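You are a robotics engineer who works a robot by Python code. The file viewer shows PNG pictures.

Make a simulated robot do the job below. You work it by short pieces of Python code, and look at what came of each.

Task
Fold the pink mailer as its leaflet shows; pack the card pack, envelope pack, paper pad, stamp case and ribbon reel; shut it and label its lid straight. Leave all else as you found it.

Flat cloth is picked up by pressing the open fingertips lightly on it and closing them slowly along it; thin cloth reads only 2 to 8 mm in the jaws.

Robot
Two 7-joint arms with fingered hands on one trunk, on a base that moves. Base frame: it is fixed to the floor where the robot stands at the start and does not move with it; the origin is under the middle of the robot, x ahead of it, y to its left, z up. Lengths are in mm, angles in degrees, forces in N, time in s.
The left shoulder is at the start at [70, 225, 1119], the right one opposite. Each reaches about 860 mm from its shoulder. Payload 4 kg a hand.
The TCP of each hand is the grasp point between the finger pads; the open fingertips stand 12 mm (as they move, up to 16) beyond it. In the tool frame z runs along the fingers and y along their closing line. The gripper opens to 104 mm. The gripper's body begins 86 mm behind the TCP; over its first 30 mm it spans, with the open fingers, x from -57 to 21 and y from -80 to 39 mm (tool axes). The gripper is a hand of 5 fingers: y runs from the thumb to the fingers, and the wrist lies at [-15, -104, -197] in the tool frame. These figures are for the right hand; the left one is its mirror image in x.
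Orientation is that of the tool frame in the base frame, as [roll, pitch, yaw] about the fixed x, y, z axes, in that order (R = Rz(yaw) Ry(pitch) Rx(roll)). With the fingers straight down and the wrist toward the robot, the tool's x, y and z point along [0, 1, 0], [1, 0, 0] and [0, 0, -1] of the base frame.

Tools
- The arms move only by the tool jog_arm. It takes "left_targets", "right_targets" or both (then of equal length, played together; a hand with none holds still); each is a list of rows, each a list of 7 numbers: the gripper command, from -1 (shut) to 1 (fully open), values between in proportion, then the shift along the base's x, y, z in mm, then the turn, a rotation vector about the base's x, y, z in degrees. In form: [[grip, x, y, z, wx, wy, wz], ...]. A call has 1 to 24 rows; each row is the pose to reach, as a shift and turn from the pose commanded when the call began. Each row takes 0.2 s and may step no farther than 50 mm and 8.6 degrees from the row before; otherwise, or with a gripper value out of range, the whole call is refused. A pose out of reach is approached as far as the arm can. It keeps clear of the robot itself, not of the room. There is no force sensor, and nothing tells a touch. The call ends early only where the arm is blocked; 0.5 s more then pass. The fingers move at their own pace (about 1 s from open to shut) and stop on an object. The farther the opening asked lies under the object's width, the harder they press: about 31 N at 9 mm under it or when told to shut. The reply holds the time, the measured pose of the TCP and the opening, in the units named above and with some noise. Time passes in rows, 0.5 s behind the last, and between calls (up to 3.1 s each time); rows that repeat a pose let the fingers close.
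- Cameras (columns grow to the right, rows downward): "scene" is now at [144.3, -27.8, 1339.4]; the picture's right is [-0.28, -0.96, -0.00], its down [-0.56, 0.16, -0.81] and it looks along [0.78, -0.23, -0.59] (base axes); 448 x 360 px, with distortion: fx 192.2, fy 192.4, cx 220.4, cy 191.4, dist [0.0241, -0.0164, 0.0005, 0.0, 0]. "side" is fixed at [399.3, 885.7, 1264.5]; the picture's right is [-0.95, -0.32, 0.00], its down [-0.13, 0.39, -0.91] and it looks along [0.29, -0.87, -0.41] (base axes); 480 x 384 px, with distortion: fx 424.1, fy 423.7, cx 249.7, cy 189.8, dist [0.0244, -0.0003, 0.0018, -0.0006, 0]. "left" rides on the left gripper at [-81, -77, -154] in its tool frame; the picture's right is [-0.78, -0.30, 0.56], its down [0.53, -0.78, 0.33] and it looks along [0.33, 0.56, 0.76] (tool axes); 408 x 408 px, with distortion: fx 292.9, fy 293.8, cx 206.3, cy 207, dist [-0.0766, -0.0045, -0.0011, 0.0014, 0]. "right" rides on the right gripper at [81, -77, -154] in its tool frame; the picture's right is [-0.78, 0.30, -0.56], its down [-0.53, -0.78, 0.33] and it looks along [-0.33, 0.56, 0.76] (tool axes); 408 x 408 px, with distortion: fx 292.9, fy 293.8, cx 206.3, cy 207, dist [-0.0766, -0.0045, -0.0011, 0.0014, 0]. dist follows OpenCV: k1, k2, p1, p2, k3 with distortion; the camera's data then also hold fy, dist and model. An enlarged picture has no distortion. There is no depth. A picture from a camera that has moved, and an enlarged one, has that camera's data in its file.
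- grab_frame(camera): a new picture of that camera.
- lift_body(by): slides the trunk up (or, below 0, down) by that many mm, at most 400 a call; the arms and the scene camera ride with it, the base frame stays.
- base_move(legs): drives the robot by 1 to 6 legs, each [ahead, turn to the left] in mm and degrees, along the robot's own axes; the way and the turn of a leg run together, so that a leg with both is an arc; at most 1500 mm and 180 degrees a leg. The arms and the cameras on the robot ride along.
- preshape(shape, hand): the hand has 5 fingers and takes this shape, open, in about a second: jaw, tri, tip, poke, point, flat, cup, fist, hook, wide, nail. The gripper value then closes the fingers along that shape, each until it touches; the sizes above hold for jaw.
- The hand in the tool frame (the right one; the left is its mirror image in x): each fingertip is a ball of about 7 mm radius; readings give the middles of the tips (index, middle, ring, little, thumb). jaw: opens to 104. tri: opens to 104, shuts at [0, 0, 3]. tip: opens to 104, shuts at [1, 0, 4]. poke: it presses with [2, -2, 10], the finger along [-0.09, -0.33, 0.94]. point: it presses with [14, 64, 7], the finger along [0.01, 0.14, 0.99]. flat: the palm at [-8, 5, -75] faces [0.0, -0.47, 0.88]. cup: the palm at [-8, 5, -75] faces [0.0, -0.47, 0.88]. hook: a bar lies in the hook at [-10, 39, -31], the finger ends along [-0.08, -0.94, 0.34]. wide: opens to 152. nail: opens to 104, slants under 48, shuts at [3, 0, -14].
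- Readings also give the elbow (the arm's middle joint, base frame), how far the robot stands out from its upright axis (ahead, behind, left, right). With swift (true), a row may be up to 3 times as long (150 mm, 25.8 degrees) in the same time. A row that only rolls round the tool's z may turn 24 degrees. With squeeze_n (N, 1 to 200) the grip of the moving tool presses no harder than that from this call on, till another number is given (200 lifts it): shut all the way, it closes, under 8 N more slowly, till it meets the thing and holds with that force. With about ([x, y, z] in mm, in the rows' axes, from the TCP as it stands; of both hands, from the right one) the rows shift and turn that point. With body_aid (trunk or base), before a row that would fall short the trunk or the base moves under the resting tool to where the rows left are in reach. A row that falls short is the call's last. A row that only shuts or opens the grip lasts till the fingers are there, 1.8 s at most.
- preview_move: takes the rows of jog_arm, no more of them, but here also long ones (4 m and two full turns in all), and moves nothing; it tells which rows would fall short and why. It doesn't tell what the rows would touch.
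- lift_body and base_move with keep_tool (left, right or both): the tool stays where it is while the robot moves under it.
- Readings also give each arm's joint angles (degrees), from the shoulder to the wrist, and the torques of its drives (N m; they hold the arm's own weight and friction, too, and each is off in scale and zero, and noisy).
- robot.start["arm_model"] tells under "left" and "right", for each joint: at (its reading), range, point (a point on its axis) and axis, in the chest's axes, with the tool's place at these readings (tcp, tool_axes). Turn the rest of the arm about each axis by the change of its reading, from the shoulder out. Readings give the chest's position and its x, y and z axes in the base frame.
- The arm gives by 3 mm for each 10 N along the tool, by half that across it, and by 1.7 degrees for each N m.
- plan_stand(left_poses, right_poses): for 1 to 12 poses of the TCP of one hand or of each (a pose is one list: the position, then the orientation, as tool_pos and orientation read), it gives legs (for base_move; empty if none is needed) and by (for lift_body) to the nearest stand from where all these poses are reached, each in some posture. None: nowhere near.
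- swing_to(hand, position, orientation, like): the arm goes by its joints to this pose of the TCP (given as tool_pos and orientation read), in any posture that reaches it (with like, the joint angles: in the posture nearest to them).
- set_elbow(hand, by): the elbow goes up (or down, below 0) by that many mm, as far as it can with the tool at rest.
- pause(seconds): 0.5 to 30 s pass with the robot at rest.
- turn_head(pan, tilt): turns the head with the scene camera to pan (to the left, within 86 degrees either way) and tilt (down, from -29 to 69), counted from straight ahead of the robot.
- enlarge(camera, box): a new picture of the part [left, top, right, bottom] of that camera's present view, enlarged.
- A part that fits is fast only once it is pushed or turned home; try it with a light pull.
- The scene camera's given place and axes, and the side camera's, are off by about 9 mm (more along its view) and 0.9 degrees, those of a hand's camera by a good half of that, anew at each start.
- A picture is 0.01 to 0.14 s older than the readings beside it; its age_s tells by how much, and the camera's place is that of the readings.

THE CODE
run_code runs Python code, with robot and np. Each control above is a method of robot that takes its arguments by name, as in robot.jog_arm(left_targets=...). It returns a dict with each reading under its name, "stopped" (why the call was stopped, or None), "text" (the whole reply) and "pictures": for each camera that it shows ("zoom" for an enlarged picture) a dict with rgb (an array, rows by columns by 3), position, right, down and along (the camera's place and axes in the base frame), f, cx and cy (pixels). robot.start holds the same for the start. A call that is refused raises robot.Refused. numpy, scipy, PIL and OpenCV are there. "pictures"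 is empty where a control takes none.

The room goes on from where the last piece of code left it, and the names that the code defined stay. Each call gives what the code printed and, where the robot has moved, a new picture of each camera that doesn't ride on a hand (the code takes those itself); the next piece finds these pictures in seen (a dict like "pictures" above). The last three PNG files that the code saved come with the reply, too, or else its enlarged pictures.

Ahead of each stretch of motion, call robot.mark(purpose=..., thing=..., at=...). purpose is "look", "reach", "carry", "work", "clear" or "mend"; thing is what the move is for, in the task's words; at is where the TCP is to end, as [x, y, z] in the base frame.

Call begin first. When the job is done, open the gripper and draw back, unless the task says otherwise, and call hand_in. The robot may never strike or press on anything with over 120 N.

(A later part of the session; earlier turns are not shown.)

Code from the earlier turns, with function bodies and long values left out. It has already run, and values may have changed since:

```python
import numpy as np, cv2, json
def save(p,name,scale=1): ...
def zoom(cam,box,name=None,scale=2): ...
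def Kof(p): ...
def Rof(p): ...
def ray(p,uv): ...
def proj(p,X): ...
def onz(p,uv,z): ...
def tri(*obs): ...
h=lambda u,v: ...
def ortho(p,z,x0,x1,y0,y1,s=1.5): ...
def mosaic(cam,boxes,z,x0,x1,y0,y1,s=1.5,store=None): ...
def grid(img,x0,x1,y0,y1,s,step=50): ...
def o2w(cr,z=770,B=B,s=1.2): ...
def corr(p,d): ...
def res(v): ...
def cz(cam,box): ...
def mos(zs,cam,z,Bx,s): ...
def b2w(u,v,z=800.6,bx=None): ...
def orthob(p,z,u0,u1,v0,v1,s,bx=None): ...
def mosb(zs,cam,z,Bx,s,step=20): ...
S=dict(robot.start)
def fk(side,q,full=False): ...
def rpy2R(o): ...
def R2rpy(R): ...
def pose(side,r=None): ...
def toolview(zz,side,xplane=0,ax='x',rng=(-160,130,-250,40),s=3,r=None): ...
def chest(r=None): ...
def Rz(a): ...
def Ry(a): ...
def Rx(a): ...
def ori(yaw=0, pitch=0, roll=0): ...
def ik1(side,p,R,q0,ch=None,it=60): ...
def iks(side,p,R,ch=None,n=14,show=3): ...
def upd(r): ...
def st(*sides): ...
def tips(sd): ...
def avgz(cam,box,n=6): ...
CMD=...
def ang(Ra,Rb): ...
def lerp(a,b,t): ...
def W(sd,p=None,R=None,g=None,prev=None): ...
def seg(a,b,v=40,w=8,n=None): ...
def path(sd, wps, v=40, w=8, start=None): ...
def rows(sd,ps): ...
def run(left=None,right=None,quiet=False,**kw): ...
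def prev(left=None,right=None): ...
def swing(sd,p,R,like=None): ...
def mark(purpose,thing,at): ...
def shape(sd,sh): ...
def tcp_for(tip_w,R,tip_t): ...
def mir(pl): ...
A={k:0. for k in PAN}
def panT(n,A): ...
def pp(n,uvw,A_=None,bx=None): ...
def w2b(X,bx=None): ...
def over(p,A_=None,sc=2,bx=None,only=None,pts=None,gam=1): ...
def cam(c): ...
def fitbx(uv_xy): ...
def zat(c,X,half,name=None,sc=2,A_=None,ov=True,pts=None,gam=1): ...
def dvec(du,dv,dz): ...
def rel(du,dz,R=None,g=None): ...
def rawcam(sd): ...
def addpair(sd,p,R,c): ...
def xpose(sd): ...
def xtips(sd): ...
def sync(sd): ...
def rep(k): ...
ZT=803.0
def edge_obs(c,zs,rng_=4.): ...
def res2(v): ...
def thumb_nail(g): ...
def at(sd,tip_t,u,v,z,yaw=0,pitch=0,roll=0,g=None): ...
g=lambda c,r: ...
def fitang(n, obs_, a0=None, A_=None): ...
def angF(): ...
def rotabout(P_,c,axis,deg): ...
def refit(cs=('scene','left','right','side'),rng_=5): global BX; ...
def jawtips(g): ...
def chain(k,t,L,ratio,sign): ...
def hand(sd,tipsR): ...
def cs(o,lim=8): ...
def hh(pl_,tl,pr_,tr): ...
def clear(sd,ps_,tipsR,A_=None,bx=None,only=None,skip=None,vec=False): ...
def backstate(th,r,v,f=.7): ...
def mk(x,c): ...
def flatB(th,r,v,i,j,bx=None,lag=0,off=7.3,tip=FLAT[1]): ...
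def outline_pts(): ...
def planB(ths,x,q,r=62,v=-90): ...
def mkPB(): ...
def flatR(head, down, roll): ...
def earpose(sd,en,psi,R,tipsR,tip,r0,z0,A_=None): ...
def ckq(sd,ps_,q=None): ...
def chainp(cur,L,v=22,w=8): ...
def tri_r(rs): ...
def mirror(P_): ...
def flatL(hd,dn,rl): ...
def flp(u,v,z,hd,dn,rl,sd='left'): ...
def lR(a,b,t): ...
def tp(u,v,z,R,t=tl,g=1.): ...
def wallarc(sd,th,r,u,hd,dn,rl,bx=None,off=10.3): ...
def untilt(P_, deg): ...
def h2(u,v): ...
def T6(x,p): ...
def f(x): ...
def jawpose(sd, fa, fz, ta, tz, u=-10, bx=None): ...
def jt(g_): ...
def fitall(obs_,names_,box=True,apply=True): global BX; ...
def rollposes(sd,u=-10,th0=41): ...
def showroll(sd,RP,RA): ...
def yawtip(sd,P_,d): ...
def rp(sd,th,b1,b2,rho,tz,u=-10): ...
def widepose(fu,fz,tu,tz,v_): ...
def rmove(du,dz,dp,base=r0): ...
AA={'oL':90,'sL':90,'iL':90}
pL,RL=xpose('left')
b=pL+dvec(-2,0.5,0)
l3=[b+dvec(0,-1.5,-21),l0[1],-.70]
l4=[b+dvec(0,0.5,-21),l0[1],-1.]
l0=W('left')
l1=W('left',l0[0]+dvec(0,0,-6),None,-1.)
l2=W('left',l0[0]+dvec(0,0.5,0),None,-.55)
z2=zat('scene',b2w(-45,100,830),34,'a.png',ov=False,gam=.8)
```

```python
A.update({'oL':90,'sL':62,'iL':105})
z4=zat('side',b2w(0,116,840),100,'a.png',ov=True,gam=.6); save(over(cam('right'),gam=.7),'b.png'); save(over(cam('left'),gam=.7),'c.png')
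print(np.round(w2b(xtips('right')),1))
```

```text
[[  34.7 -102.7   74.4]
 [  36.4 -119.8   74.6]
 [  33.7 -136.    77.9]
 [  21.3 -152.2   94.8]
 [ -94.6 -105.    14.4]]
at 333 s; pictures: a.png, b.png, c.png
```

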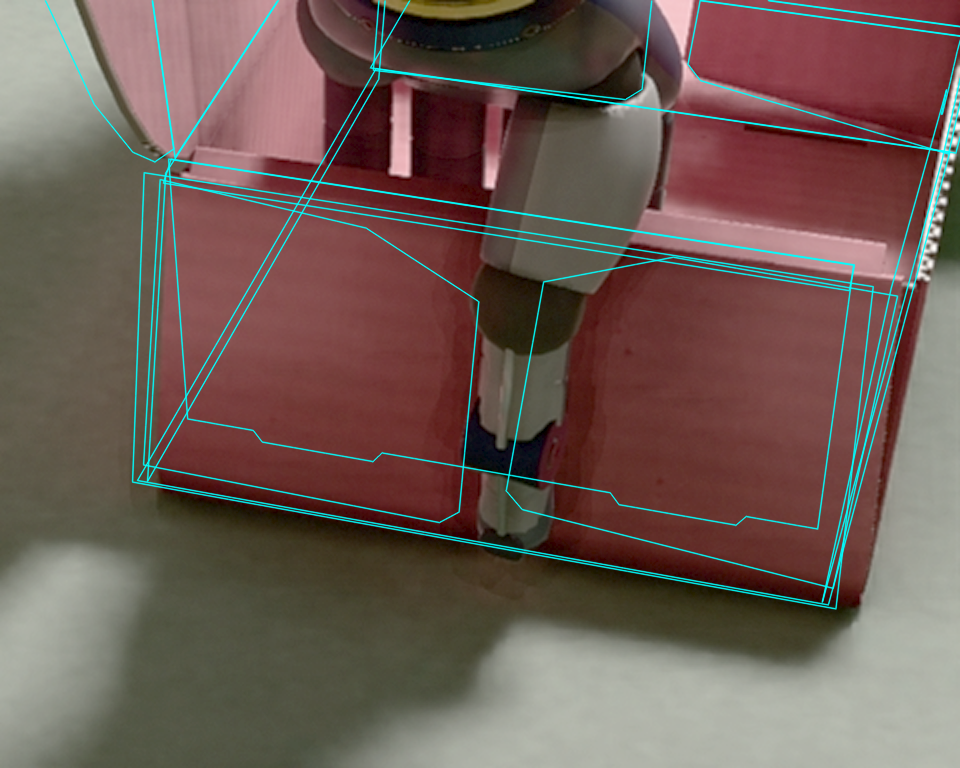

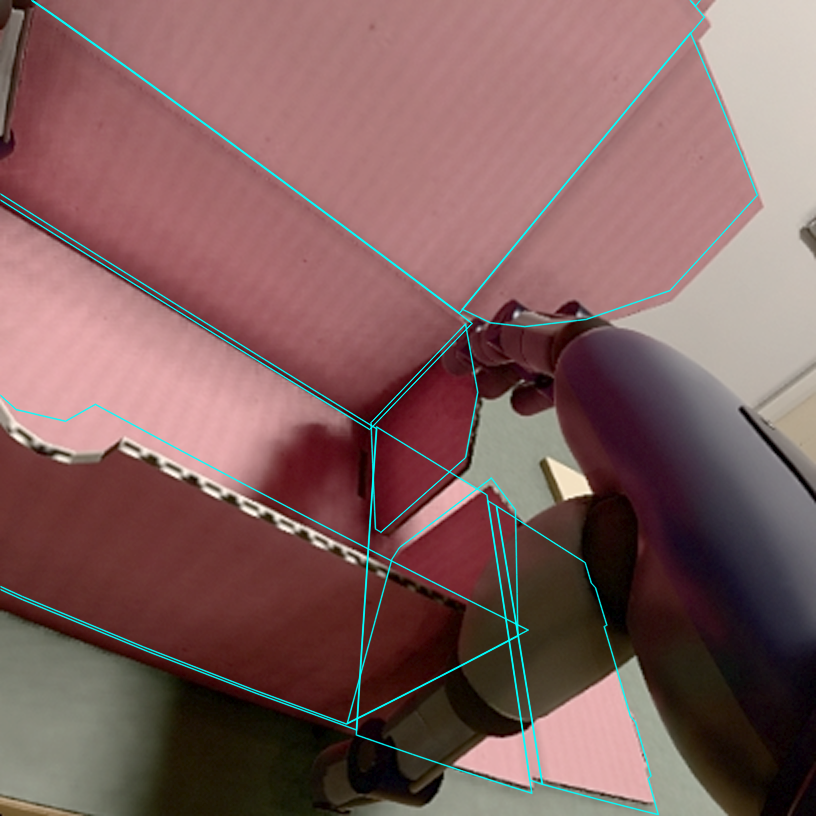

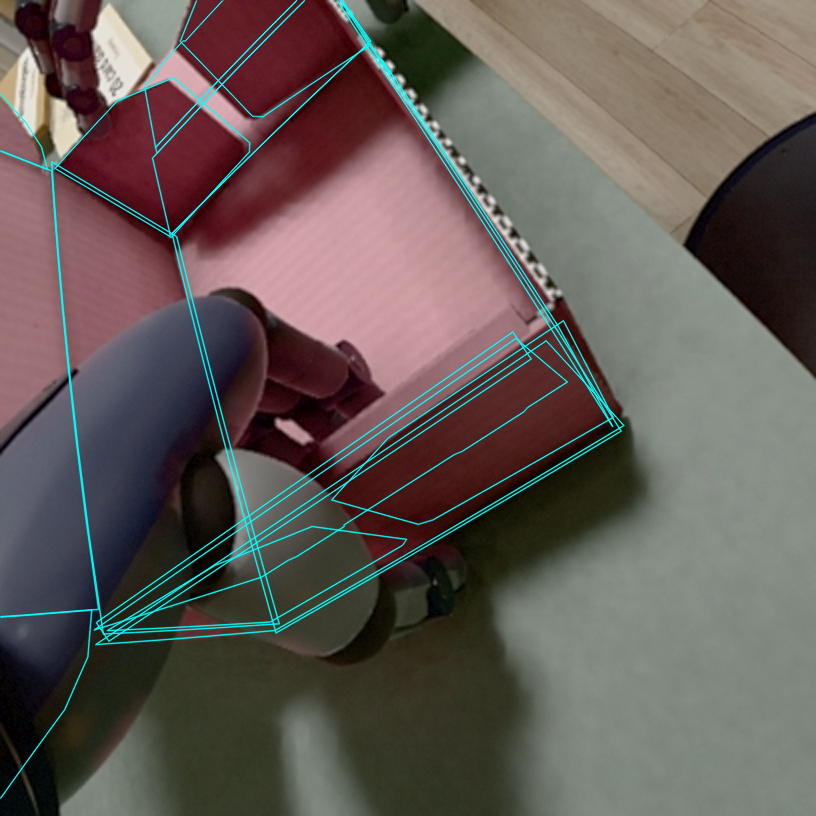

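```python
pr=cam('right'); pl=cam('left')
ob=[(z4,h2(169,173),'oL',(76,191.5,-3)),(z4,h2(159,490),'oL',(76,116,-3)),(z4,h2(902,281),'oL',(-76,191.5,-3)),(z4,h2(860,604),'oL',(-76,116,-3)),(z4,h2(930,281),'F',(-149.5,113,-3)),
(pr,h2(123,444),'F',(-149.5,-11,-1.5)),(pr,h2(653,803),'iR',(-69,-271)),(pl,h2(555,297),'F',(-149.5,113,-1.5)),(pl,h2(624,412),'oL',(-76,116,-3)),(pr,h2(363,450),'base',(55,-109.5)),(pr,h2(363,495),'base',(24,-109.5))]
fitall(ob,['F','oL']); print(np.round(w2b(xtips('right')),1)); print(np.round(w2b(xtips('left')),1))
r0=W('right'); ft=xtips('right')[1]
PR=[]
for d,du,g_ in ((.7,1.5,.63),(1.5,3,.55),(1.5,3,.55),(1.5,3,.55)):
    P_=rotabout(r0,ft,dvec(0,1,0),-d); PR.append([P_[0]+dvec(du,0,du*.5),P_[1],g_])
mark('work','pink mailer: hold both walls upright',PR[-1][0])
run(right=PR,squeeze_n=200)
print(np.round(w2b(xtips('right')),1)); print(S['right_fingertips'])
z4=zat('side',b2w(0,116,840),100,'a.png',ov=False,gam=.6); save(over(cam('right'),{'F':90},gam=.7),'b.png'); z5=zat('side',b2w(-68,110,876),16,'c.png',ov=False,gam=.6)
```

```text
BX [503.3 -16.1   0.1] {'F': np.float64(86.2), 'oL': np.float64(91.8)} res [0.3 1.4 0.4 0.5 0.6 2.8 3.5 2.4 2.9 2.2 0.8]
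[[  33.8 -100.    74.4]
 [  35.  -117.2   74.6]
 [  31.9 -133.3   77.9]
 [  19.1 -149.1   94.8]
 [ -95.5  -98.8   14.4]]
[[-11.   92.8   9.9]
 [  6.   93.4   9.7]
 [ 21.8  93.1  14.1]
 [ 36.9  89.5  25.1]
 [ -3.7 132.5  15.4]]
right t 334.1 pos [ 477.98 -118.48  835.54] err(box) [ 2.   -0.02  1.7 ] rot err [-0.5   0.06  0.44] gap 119.0 q [ 15.  36. -87. 106. -46. -77. 104.]
[[  35.3 -100.1   61.1]
 [  34.2 -117.3   59.4]
 [  31.5 -132.9   63.7]
 [  19.8 -148.3   80.5]
 [ -88.   -98.9    8.6]]
[[6.0, 66.9, -1.4], [-11.2, 66.2, 0.3], [-27.0, 66.4, -4.2], [-43.2, 63.5, -23.8], [-0.5, -66.9, -3.7]]
at 334 s; pictures: scene, side, a.png, b.png, c.png
```

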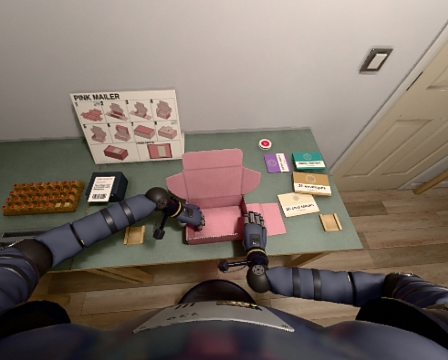

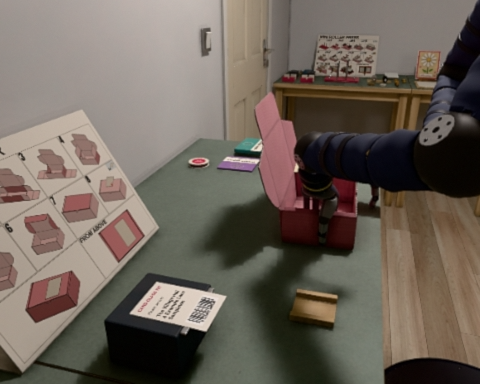

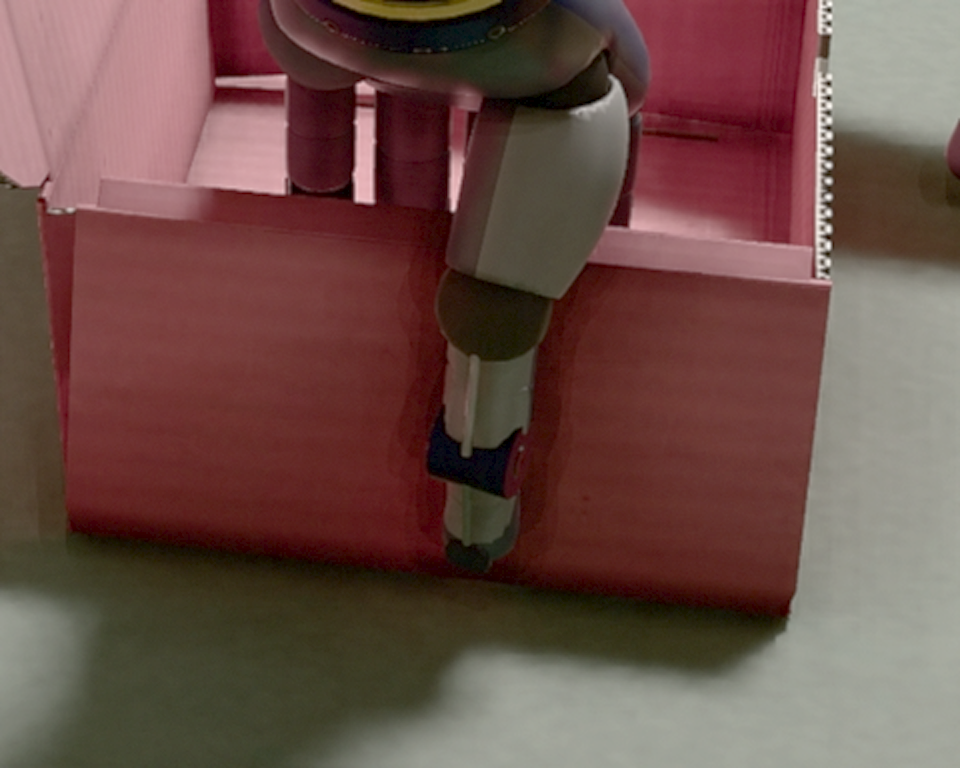

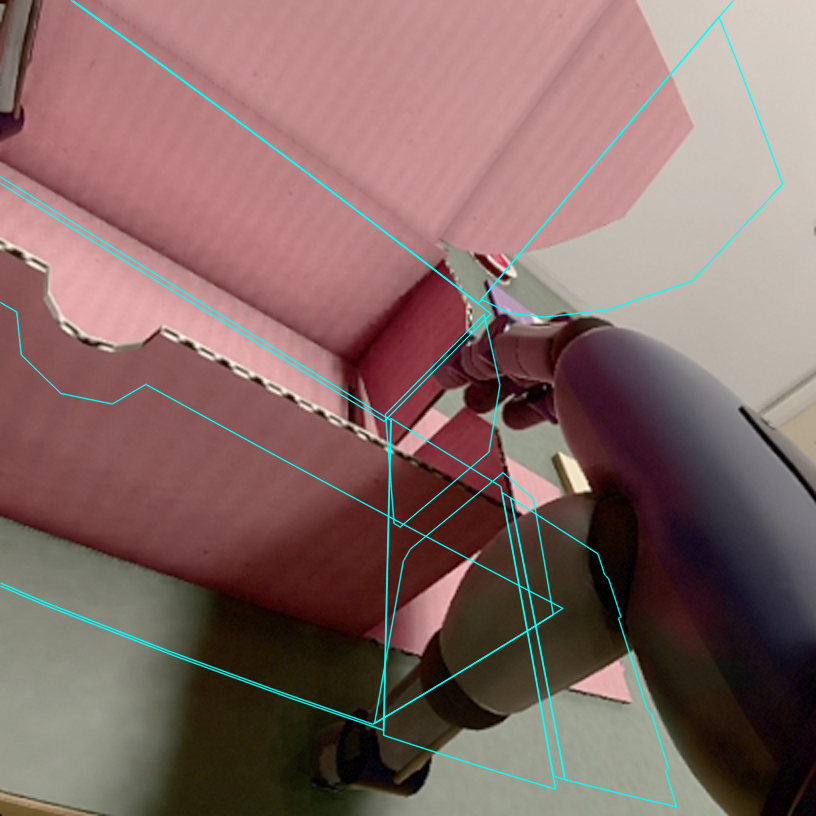

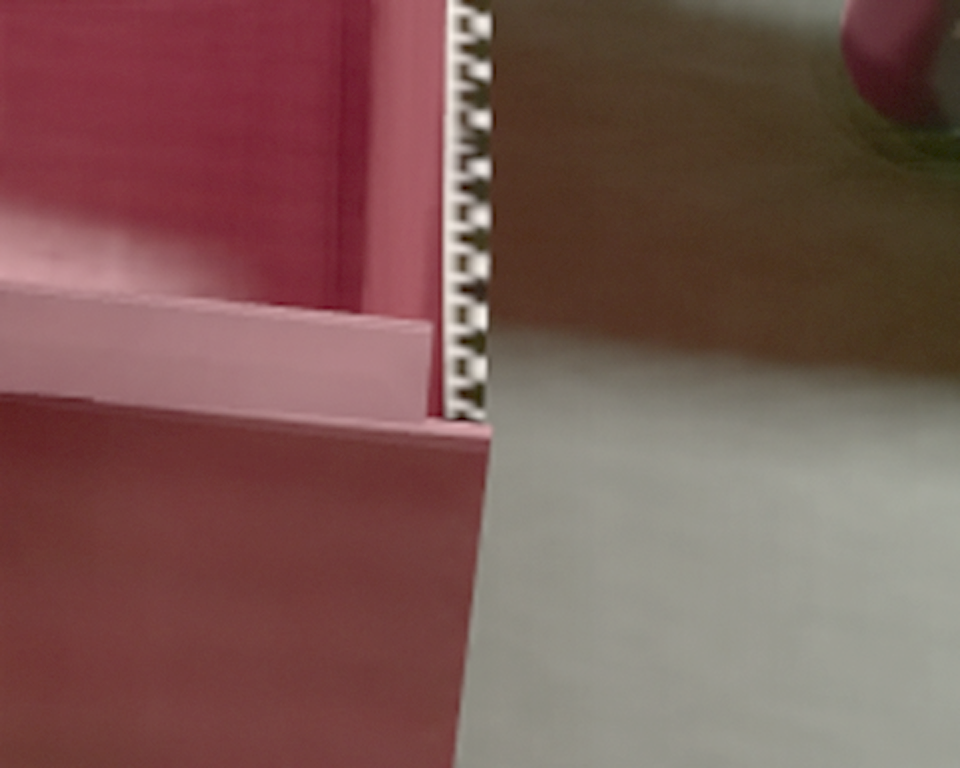

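```python
pr=cam('right'); pl=cam('left')
ob=[(z4,h2(76,208),'oL',(76,191.5,-3)),(z4,h2(68,531),'oL',(76,116,-3)),(z4,h2(830,284),'oL',(-76,191.5,-3)),(z4,h2(789,614),'oL',(-76,116,-3)),(z4,h2(38,195),'B',(150,113,-3)),
(pr,h2(163,330),'F',(-149.5,-11,-1.5)),(pr,h2(46,267),'F',(-149.5,11,-1.5)),(pr,h2(628,702),'iR',(-69,-271)),(pr,h2(367,638),'F',(-74.5,-113,-3)),(pr,h2(352,376),'base',(55,-109.5)),(pr,h2(441,243),'B',(150,-109,0))]
A['F']=90; fitall(ob,['F','B','oL'])
A['eFR']=81
save(over(cam('scene')),'a.png'); save(over(cam('left'),gam=.7),'b.png'); zr=zat('right',b2w(30,-118,860),70,'c.png',ov=True,gam=.7)
print(np.round(w2b(xtips('right')),1)); print(np.round(w2b(xtips('left')),1))
```

```text
BX [523.1  -5.    6. ] {'F': np.float64(87.0), 'B': np.float64(83.4), 'oL': np.float64(91.4)} res [0.1 0.9 0.4 1.1 1.5 0.7 0.9 4.9 1.3 3.  0.9]
[[   3.9 -112.2   61.1]
 [   1.1 -129.1   59.4]
 [  -3.2 -144.4   63.7]
 [ -16.4 -158.5   80.5]
 [-118.6  -98.3    8.6]]
[[-20.1  86.7   9.7]
 [ -2.2  85.1   9.6]
 [ 12.5  81.5  14.2]
 [ 27.3  76.4  25.1]
 [ -8.6 123.9  15.3]]
at 334 s; pictures: a.png, b.png, c.png
```

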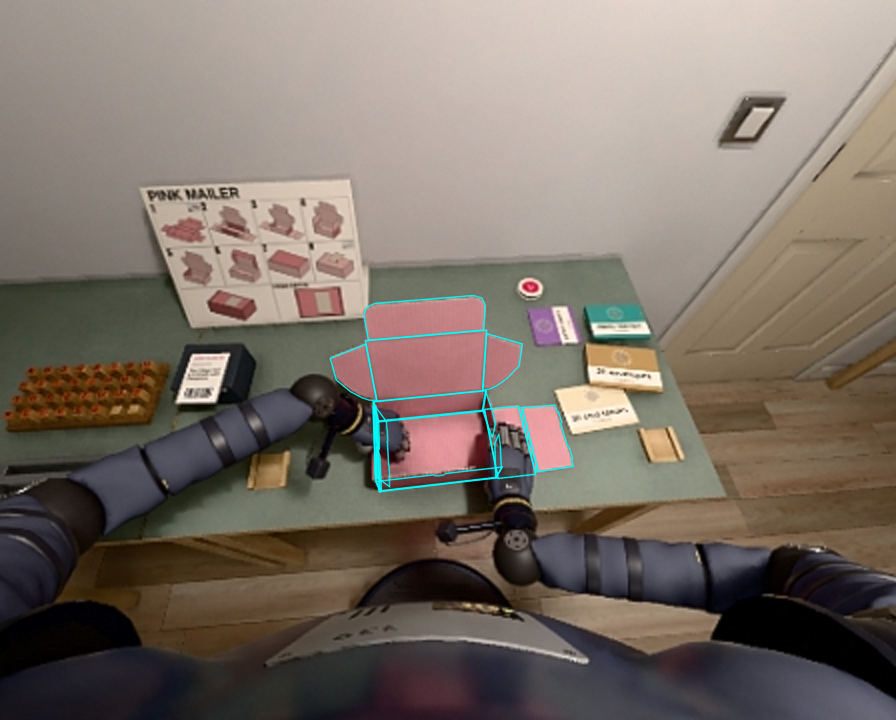

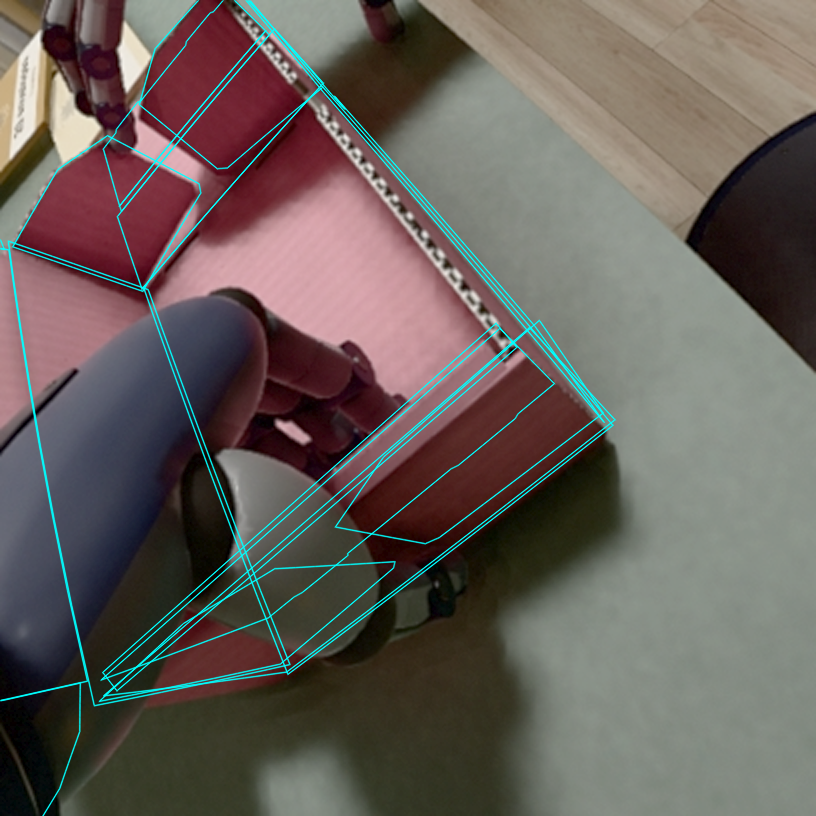

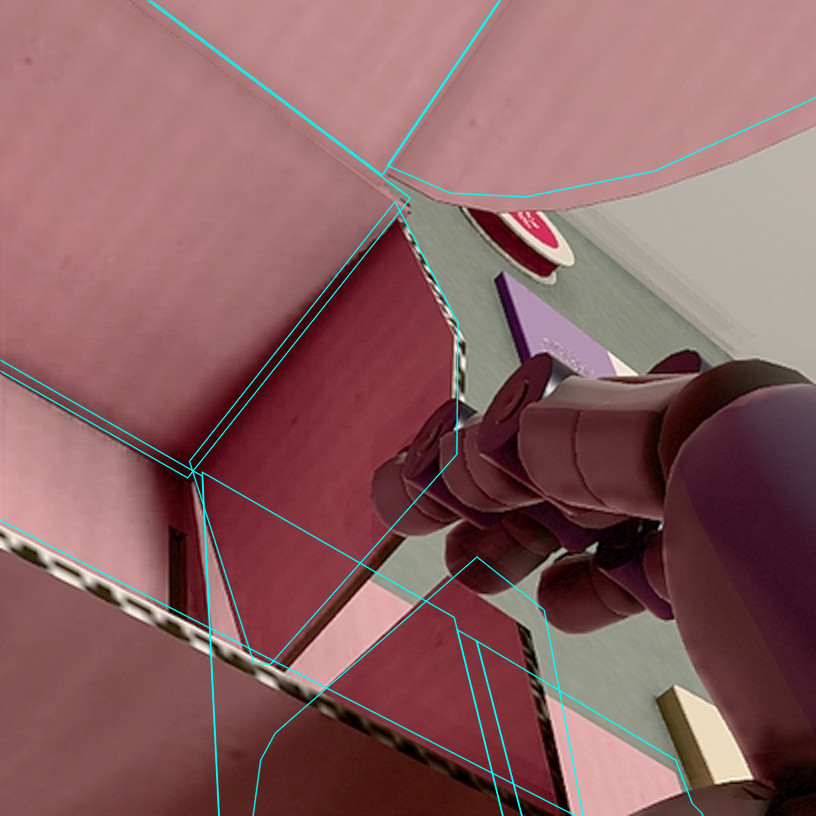

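```python
A['F']=90
def fing(u,v_,z,ph=12): return at('right',[-11.2,80.8,-11.7],u,v_,ZT+z,0,ph,0,1.)
ve=-117.8
up=W('right',CMD['right'][0]+dvec(-6,0,22),None,.8)
PR=chainp(CMD['right'],[up,fing(45,ve,92),fing(45,ve,80)],13,5)+[fing(44,ve,76.5),fing(40,ve,73.5),fing(36,ve,71),fing(33,ve,70)]
for P_ in PR: print(np.round(w2b(P_[0]+P_[1]@np.array([-11.2,80.8,-11.7]))),np.round(w2b(P_[0]+P_[1]@np.array([1.7,-83.8,-13.3]))))
lA=at('left',[0,0,0],-9,106,ZT+17,-90,-2,0,-.55)
PL=seg(CMD['left'],lA,n=5)
mark('work','pink mailer: hold back wall upright by its ear',PR[-1][0])
if prev(left=PL,right=PR): run(left=PL,right=PR)
print(np.round(w2b(xtips('right')),1)); print(np.round(w2b(xtips('left')),1))
z4=zat('side',b2w(0,116,840),100,'a.png',ov=True,gam=.6); save(over(cam('right'),{'B':90},gam=.7),'b.png'); z2=zat('scene',b2w(-45,100,830),34,'c.png',ov=False,gam=.8)
```

```text
[   4. -131.   86.] [-142.  -92.   20.]
[   1. -131.   97.] [-145.  -92.   31.]
[  13. -128.   96.] [-138.  -95.   38.]
[  24. -125.   95.] [-131.  -98.   45.]
[  35. -121.   93.] [-124. -102.   52.]
[  45. -118.   92.] [-116. -105.   59.]
[  45. -118.   80.] [-116. -105.   47.]
[  44. -118.   76.] [-117. -105.   44.]
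[  40. -118.   74.] [-121. -105.   41.]
[  36. -118.   71.] [-125. -105.   38.]
[  33. -118.   70.] [-128. -105.   37.]
every row is in reach
left t 336.9 pos [505.33  99.16 819.24] err(box) [ 2.14 -0.5  -0.76] rot err [ 0.29  0.3  -0.37] gap 23.1 q [ 25.  37. -62.  92.  68. -49. -49.]
right t 336.9 pos [ 492.52 -112.26  847.13] err(box) [1.97 3.16 2.37] rot err [-0.19 -0.19 -0.03] gap 152.3 q [ 22.  41. -85. 112. -25. -66.  90.]
[[  35.1  -97.5   75.9]
 [  37.3 -114.7   76. ]
 [  36.5 -132.    78.9]
 [  24.5 -147.8   95.3]
 [-127.  -103.1   40.8]]
[[-13.7  86.2  10.7]
 [  4.   86.1  11.6]
 [ 19.6  86.   15.9]
 [ 34.9  83.8  27.2]
 [ -6.7 125.4  13.7]]
at 337 s; pictures: scene, side, a.png, b.png, c.png
```

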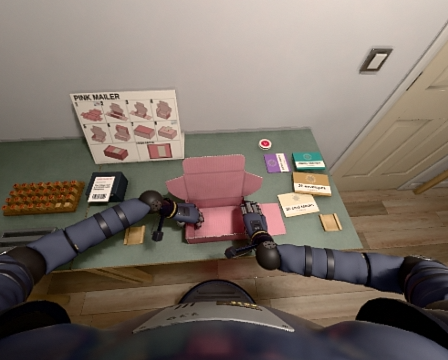

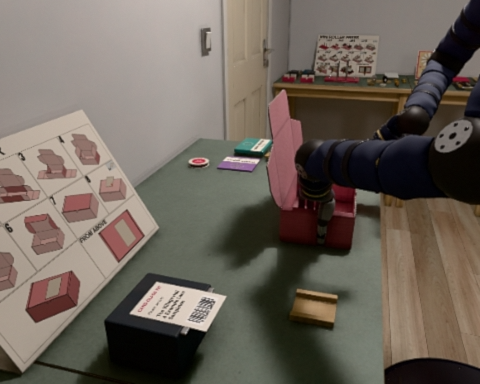

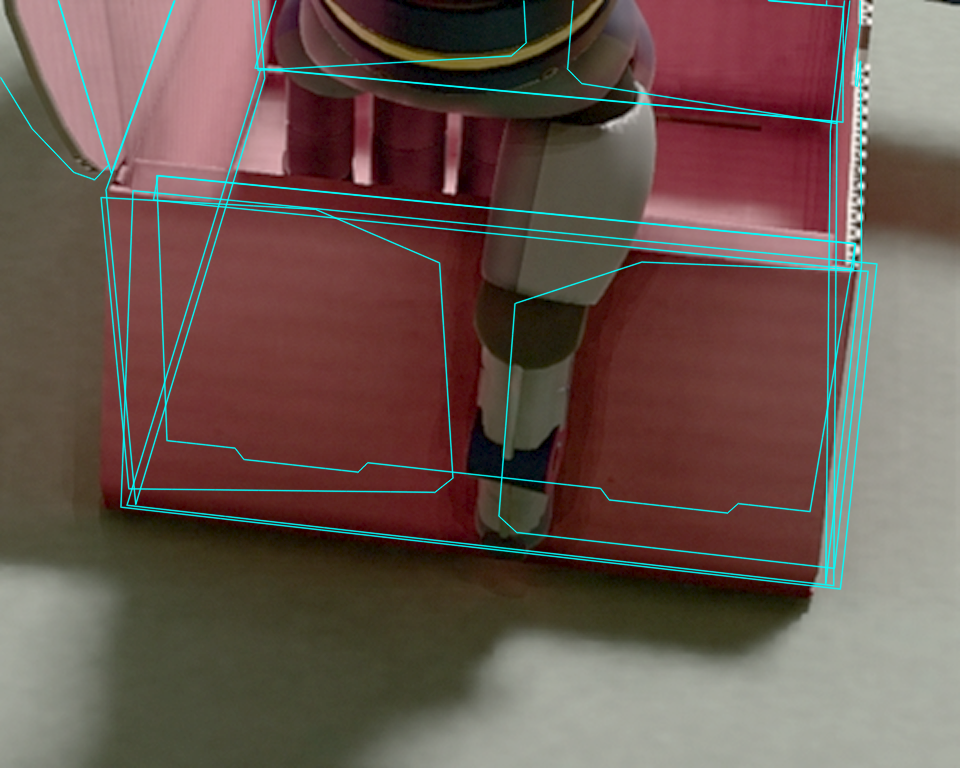

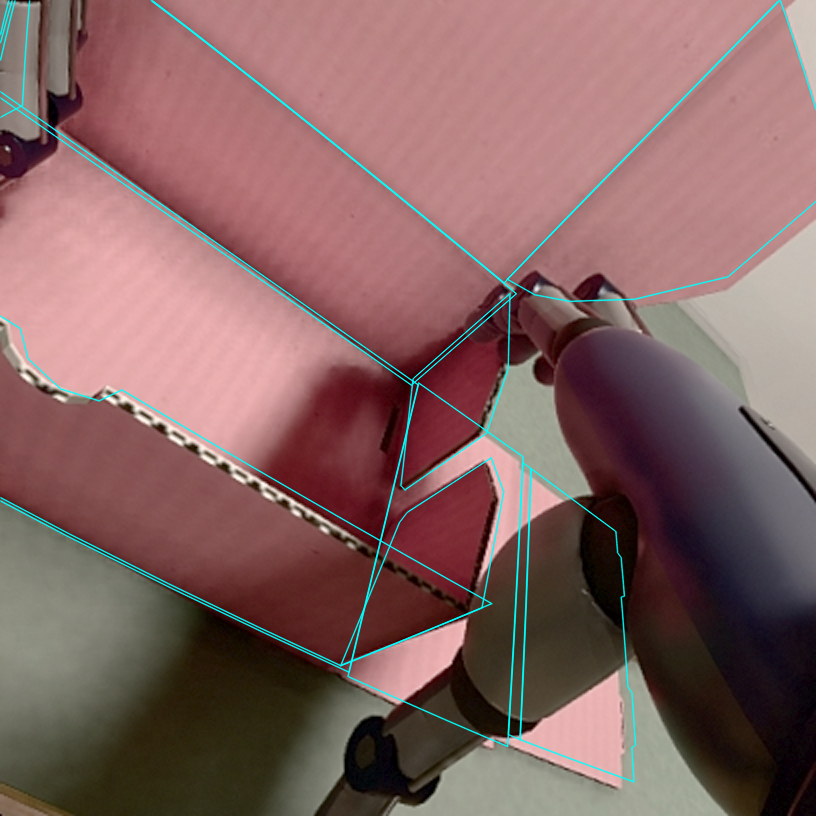

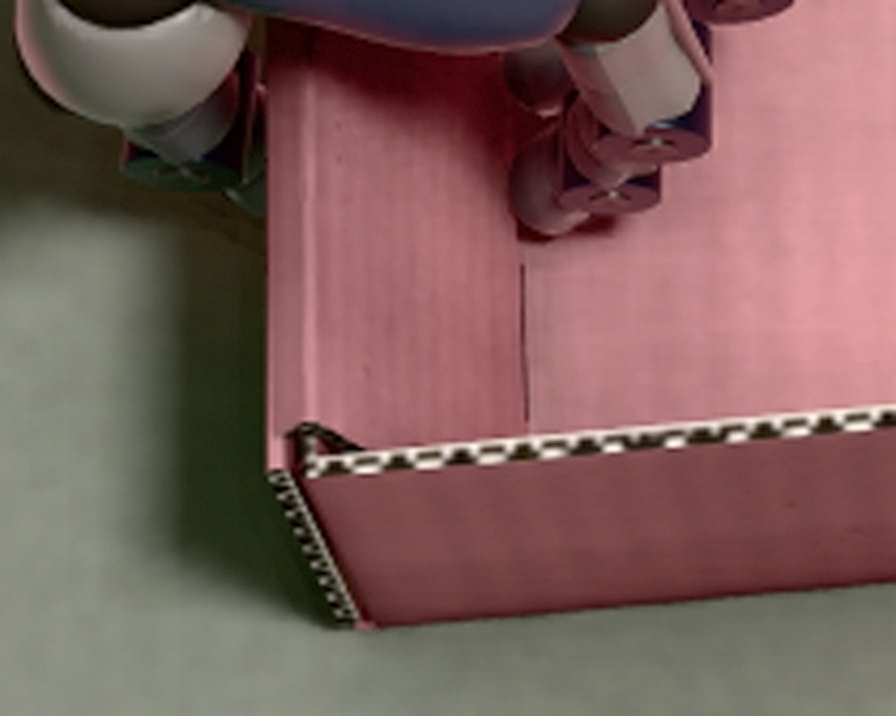

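```python
l0=W('left')
PL=[W('left',l0[0]+dvec(0,3,2),None,-.68),W('left',l0[0]+dvec(0,6,3),None,-.8),W('left',l0[0]+dvec(0,7,3),None,-1.),W('left',l0[0]+dvec(0,7,3),None,-1.),W('left',l0[0]+dvec(0,7,-3),None,-1.),W('left',l0[0]+dvec(0,7,-3),None,-1.)]
mark('work','pink mailer: seat left tabs',PL[-1][0])
run(left=PL)
print(np.round(w2b(xtips('left')),1)); print(S['left_fingertips'])
z2=zat('scene',b2w(-45,100,830),34,'a.png',ov=False,gam=.8); z5=zat('side',b2w(-62,110,876),16,'b.png',ov=False,gam=.6); z3=zat('left',b2w(-68,112,876),16,'c.png',ov=False,gam=.7)
```

```text
left t 338.5 pos [504.55 105.08 817.19] err(box) [ 1.99 -1.53  0.19] rot err [ 0.15  0.55 -0.7 ] gap 10.7 q [ 25.  38. -62.  91.  69. -49. -51.]
[[-12.5 101.5  11. ]
 [  3.6 100.2  11.6]
 [ 20.4  99.8  13.6]
 [ 34.1  99.4  25.5]
 [ -7.2 120.   14.3]]
[[-5.3, 10.2, 2.8], [10.8, 11.2, 2.1], [27.6, 11.3, -0.1], [41.2, 11.1, -12.1], [-0.3, -8.5, 0.2]]
at 339 s; pictures: scene, side, a.png, b.png, c.png
```

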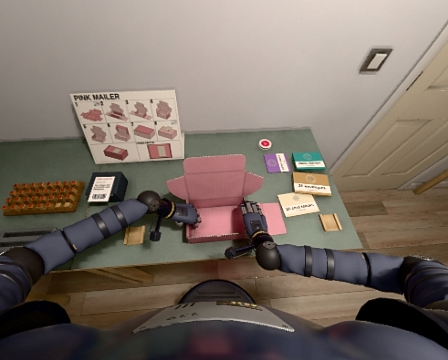

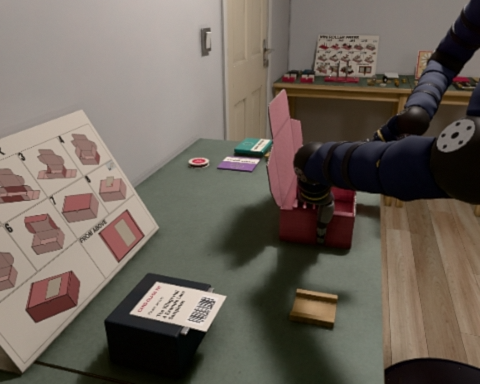

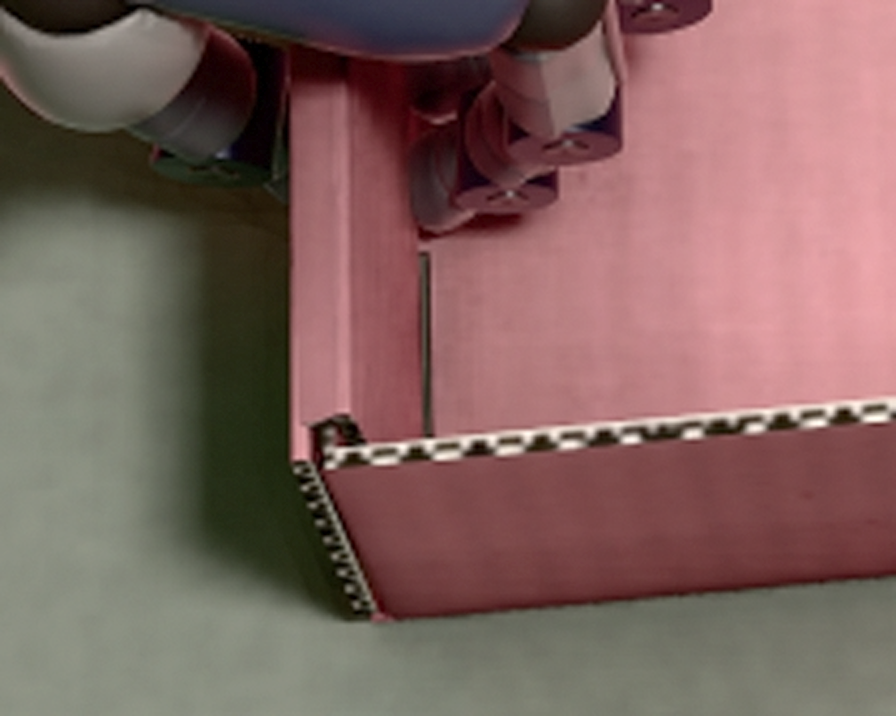

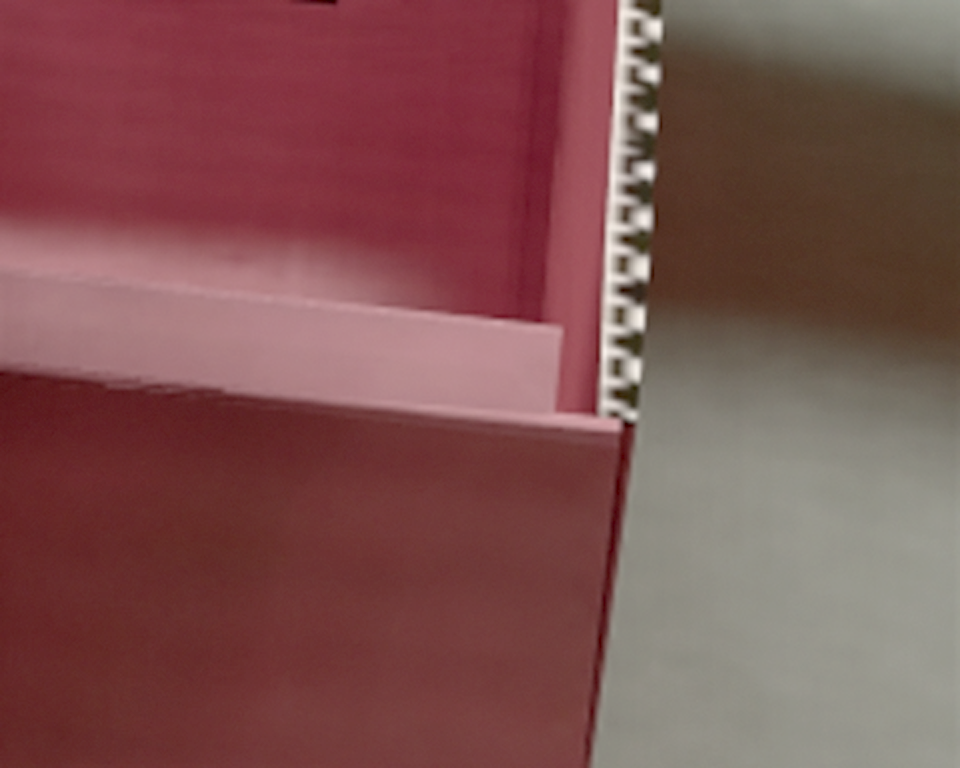

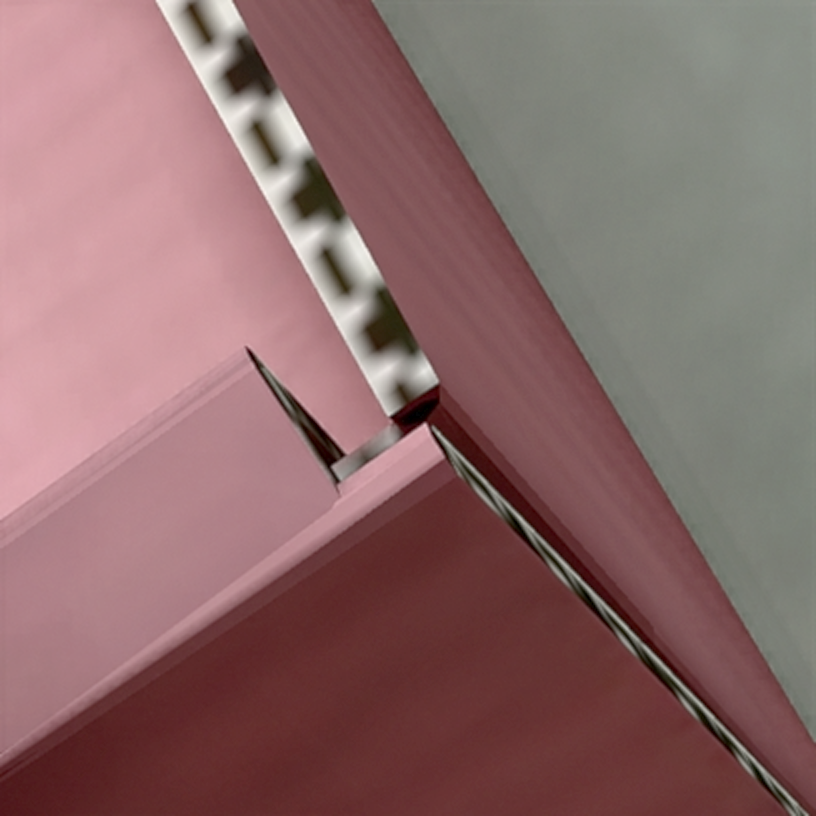

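```python
def offs(X0,obs):
    J=[];b=[]
    for p,pa,pb in obs:
        Jm=np.array([(proj(p,X0+dvec(*e))[0]-proj(p,X0)[0]) for e in np.eye(3)]).T
        J.append(Jm/np.linalg.norm(Jm,axis=0).max()); b.append((np.array(h2(*pb))-np.array(h2(*pa)))/np.linalg.norm(Jm,axis=0).max())
    J=np.vstack(J); b=np.concatenate(b); d=np.linalg.lstsq(J,b,rcond=None)[0]; print(np.round(d,1),np.round(J@d-b,1)); return d
X0=b2w(-72,116,877)
offs(X0,[(z3,(445,458),(248,348)),(z5,(621,432),(562,327)),(z2,(292,462),(349,414))])
offs(X0,[(z3,(445,458),(428,424)),(z5,(621,432),(621,418)),(z2,(292,462),(314,460))])
offs(X0,[(z3,(445,458),(440,384)),(z5,(621,432),(637,420)),(z2,(292,462),(326,468))])
z6=zat('side',b2w(72,112,876),16,'a.png',ov=False,gam=.6)
lf=zoom('scene',[140,150,190,200]); print(lf['rgb'].shape)
pc=cam('scene'); print(proj(pc,[900,350,900]))
```

```text
[ 4.  -7.5  3.3] [-0.3 -0.1  0.   0.1 -0.1  0.2]
[ 0.  -2.5 -0.5] [-0.2 -0.2 -0.1  0.2 -0.2  0.1]
[-1.1 -3.9 -1.1] [-0.2 -0.1 -0.1  0.1 -0.1  0.2]
(358, 448, 3)
[[139.04 139.15]]
at 339 s; pictures: a.png
```

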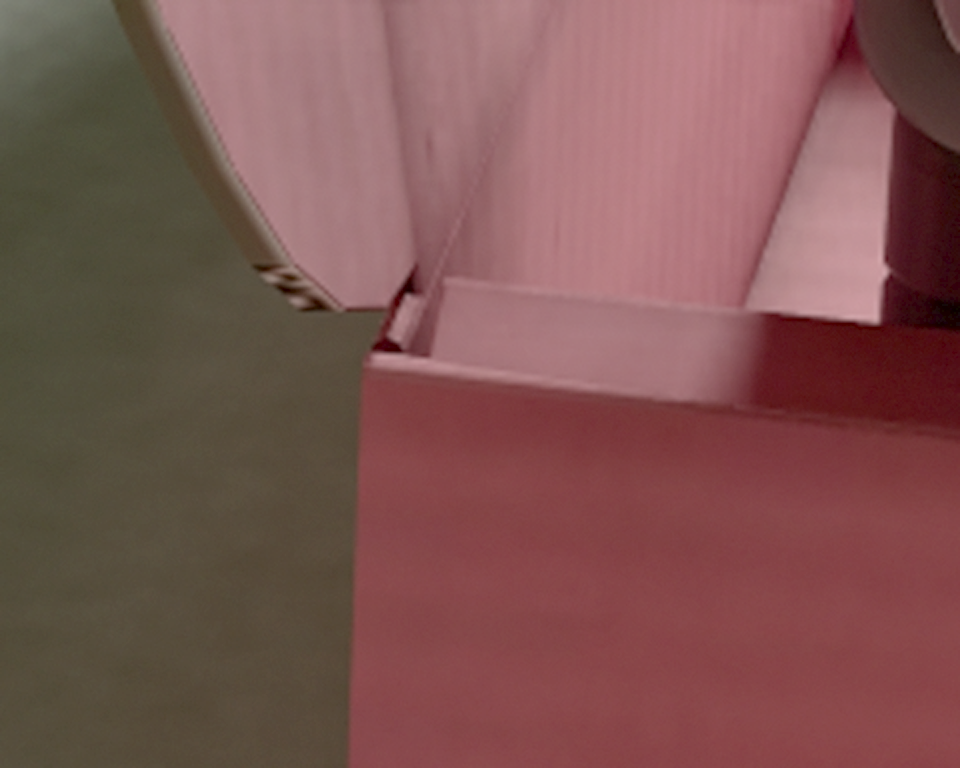

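```python
l0=W('left')
PL=[W('left',l0[0]+dvec(0,-1,1),None,-1.)]*3+[W('left',l0[0]+dvec(0,-1,-2),None,-1.)]*3
run(left=PL,squeeze_n=8)
print(np.round(w2b(xtips('left')),1)); print(S['left_fingertips'])
z2=zat('scene',b2w(-45,100,830),34,'a.png',ov=False,gam=.8); z5=zat('side',b2w(-62,110,876),16,'b.png',ov=False,gam=.6)
```

```text
left t 340.1 pos [504.21 104.62 816.52] err(box) [ 1.6  -0.95  1.52] rot err [ 0.3   0.23 -0.46] gap 10.7 q [ 25.  38. -62.  91.  68. -48. -50.]
[[-13.9 101.4  10. ]
 [  4.1  99.6  10.3]
 [ 20.3  99.8  13.4]
 [ 35.8 100.4  24.5]
 [ -6.6 121.8  11.3]]
[[-6.4, 9.8, 3.1], [11.6, 11.5, 2.7], [27.8, 11.0, -0.4], [43.2, 9.8, -11.5], [0.7, -10.7, 2.7]]
at 340 s; pictures: scene, side, a.png, b.png
```

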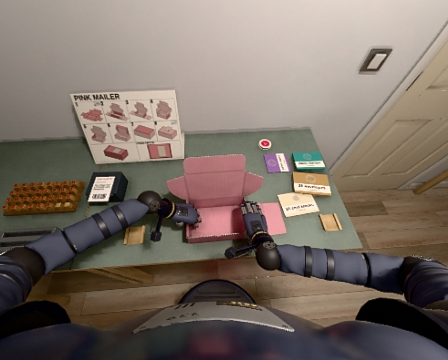

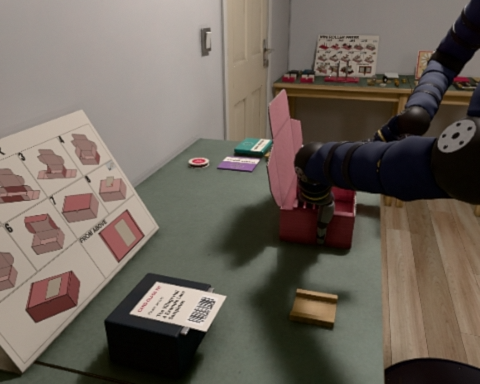

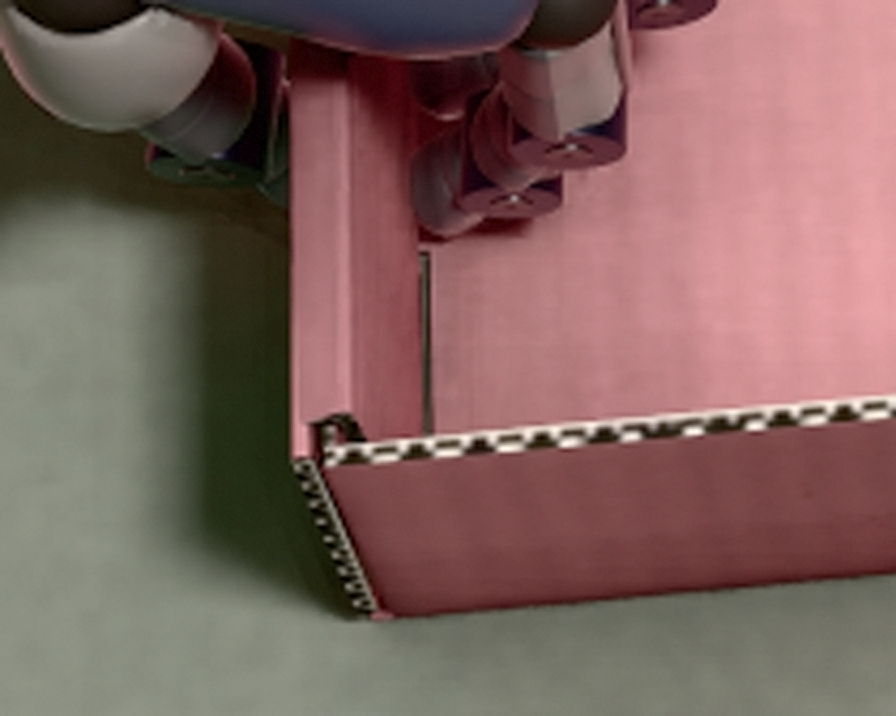

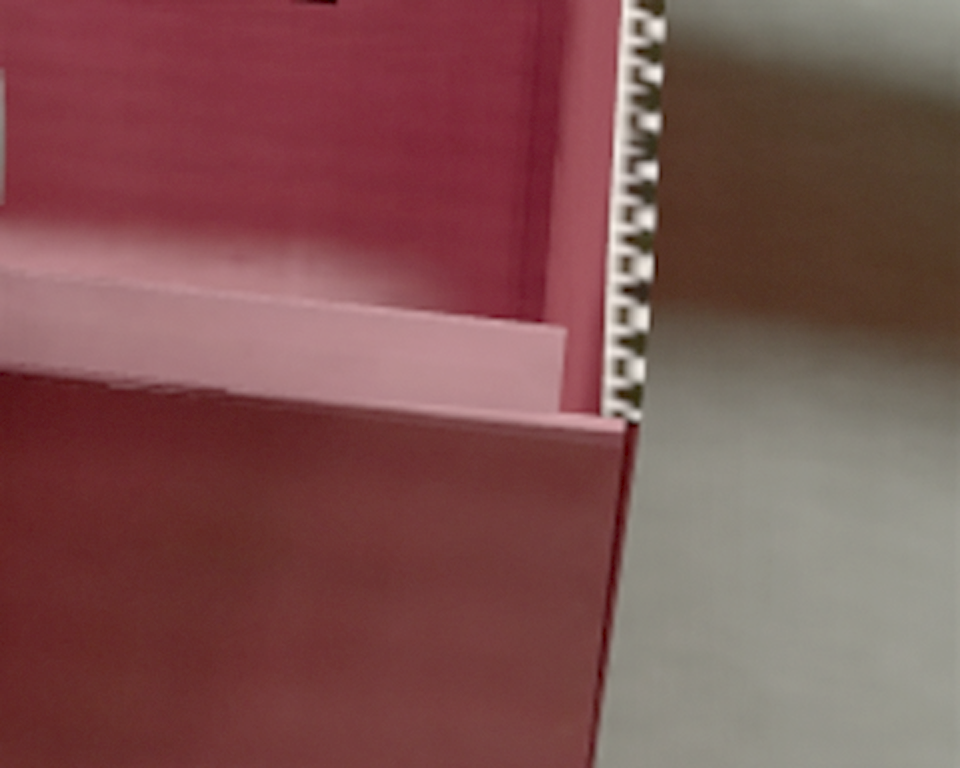

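```python
def leanpose(sd,u,v_,z,lean,g_,pitch=0):
    sv=1 if sd=='left' else -1
    P_=at(sd,[0,0,0],u,v_,ZT+z,-90*sv,pitch,0,g_); return rotabout(P_,P_[0],dvec(0,1,0),lean)
a_=leanpose('left',-14,110,22,5,-.72); b_=leanpose('left',-36,110,33,26,-.72); c_=leanpose('left',-36,112,33,26,-1.)
for P_ in (a_,b_,leanpose('left',-36,112,22,26,-1.)): print(cs(clear('left',P_,jt(-.82),{'B':90,'F':90,'sL':70,'iL':110}),9))
PL=[W('left',CMD['left'][0]+[0,0,3],None,-.72)]+chainp(CMD['left'],[a_,b_],9,5)+[c_,c_,c_]+[leanpose('left',-36,112,z,26,-1.) for z in (28,23,19,16,16)]
mark('work','pink mailer: press left spine home',PL[-1][0])
if prev(left=PL): run(left=PL,squeeze_n=12)
print(np.round(w2b(xtips('left')),1)); print(S['left_fingertips'])
z2=zat('scene',b2w(-45,100,830),34,'a.png',ov=False,gam=.8); z5=zat('side',b2w(-62,110,876),16,'b.png',ov=False,gam=.6); z4=zat('side',b2w(0,116,860),100,'c.png',ov=False,gam=.6)
```

```text
base:8(middletip) eFL:1(thumbtip) eBL:7(ringtip) oL:-2(thumbtip) iL:2(indextip)
eFL:1(thumbtip) eBL:8(littletip) oL:-2(thumbtip) sL:6(palm) iL:2(indextip)
table:5(ringtip) base:2(ringtip) eFL:3(thumbtip) eBL:4(palm) oL:0(palm) sL:-5(palm) iL:-4(palm)
every row is in reach
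left t 343.8 pos [478.24 101.44 825.64] err(box) [ 2.44 -1.41  6.64] rot err [-0.17 -0.81 -0.69] gap 10.4 q [ 29.  32. -59.  76.  91. -67. -56.]
[[-40.8 100.9  22.6]
 [-26.6 100.   15.9]
 [ -8.7  99.7  12.1]
 [  9.8 100.1  15.2]
 [-36.3 119.8  21.9]]
[[-6.4, 9.8, 3.1], [9.3, 10.5, 3.1], [27.1, 10.5, -1.1], [42.5, 9.9, -11.7], [-2.3, -9.2, 1.9]]
at 344 s; pictures: scene, side, a.png, b.png, c.png
```

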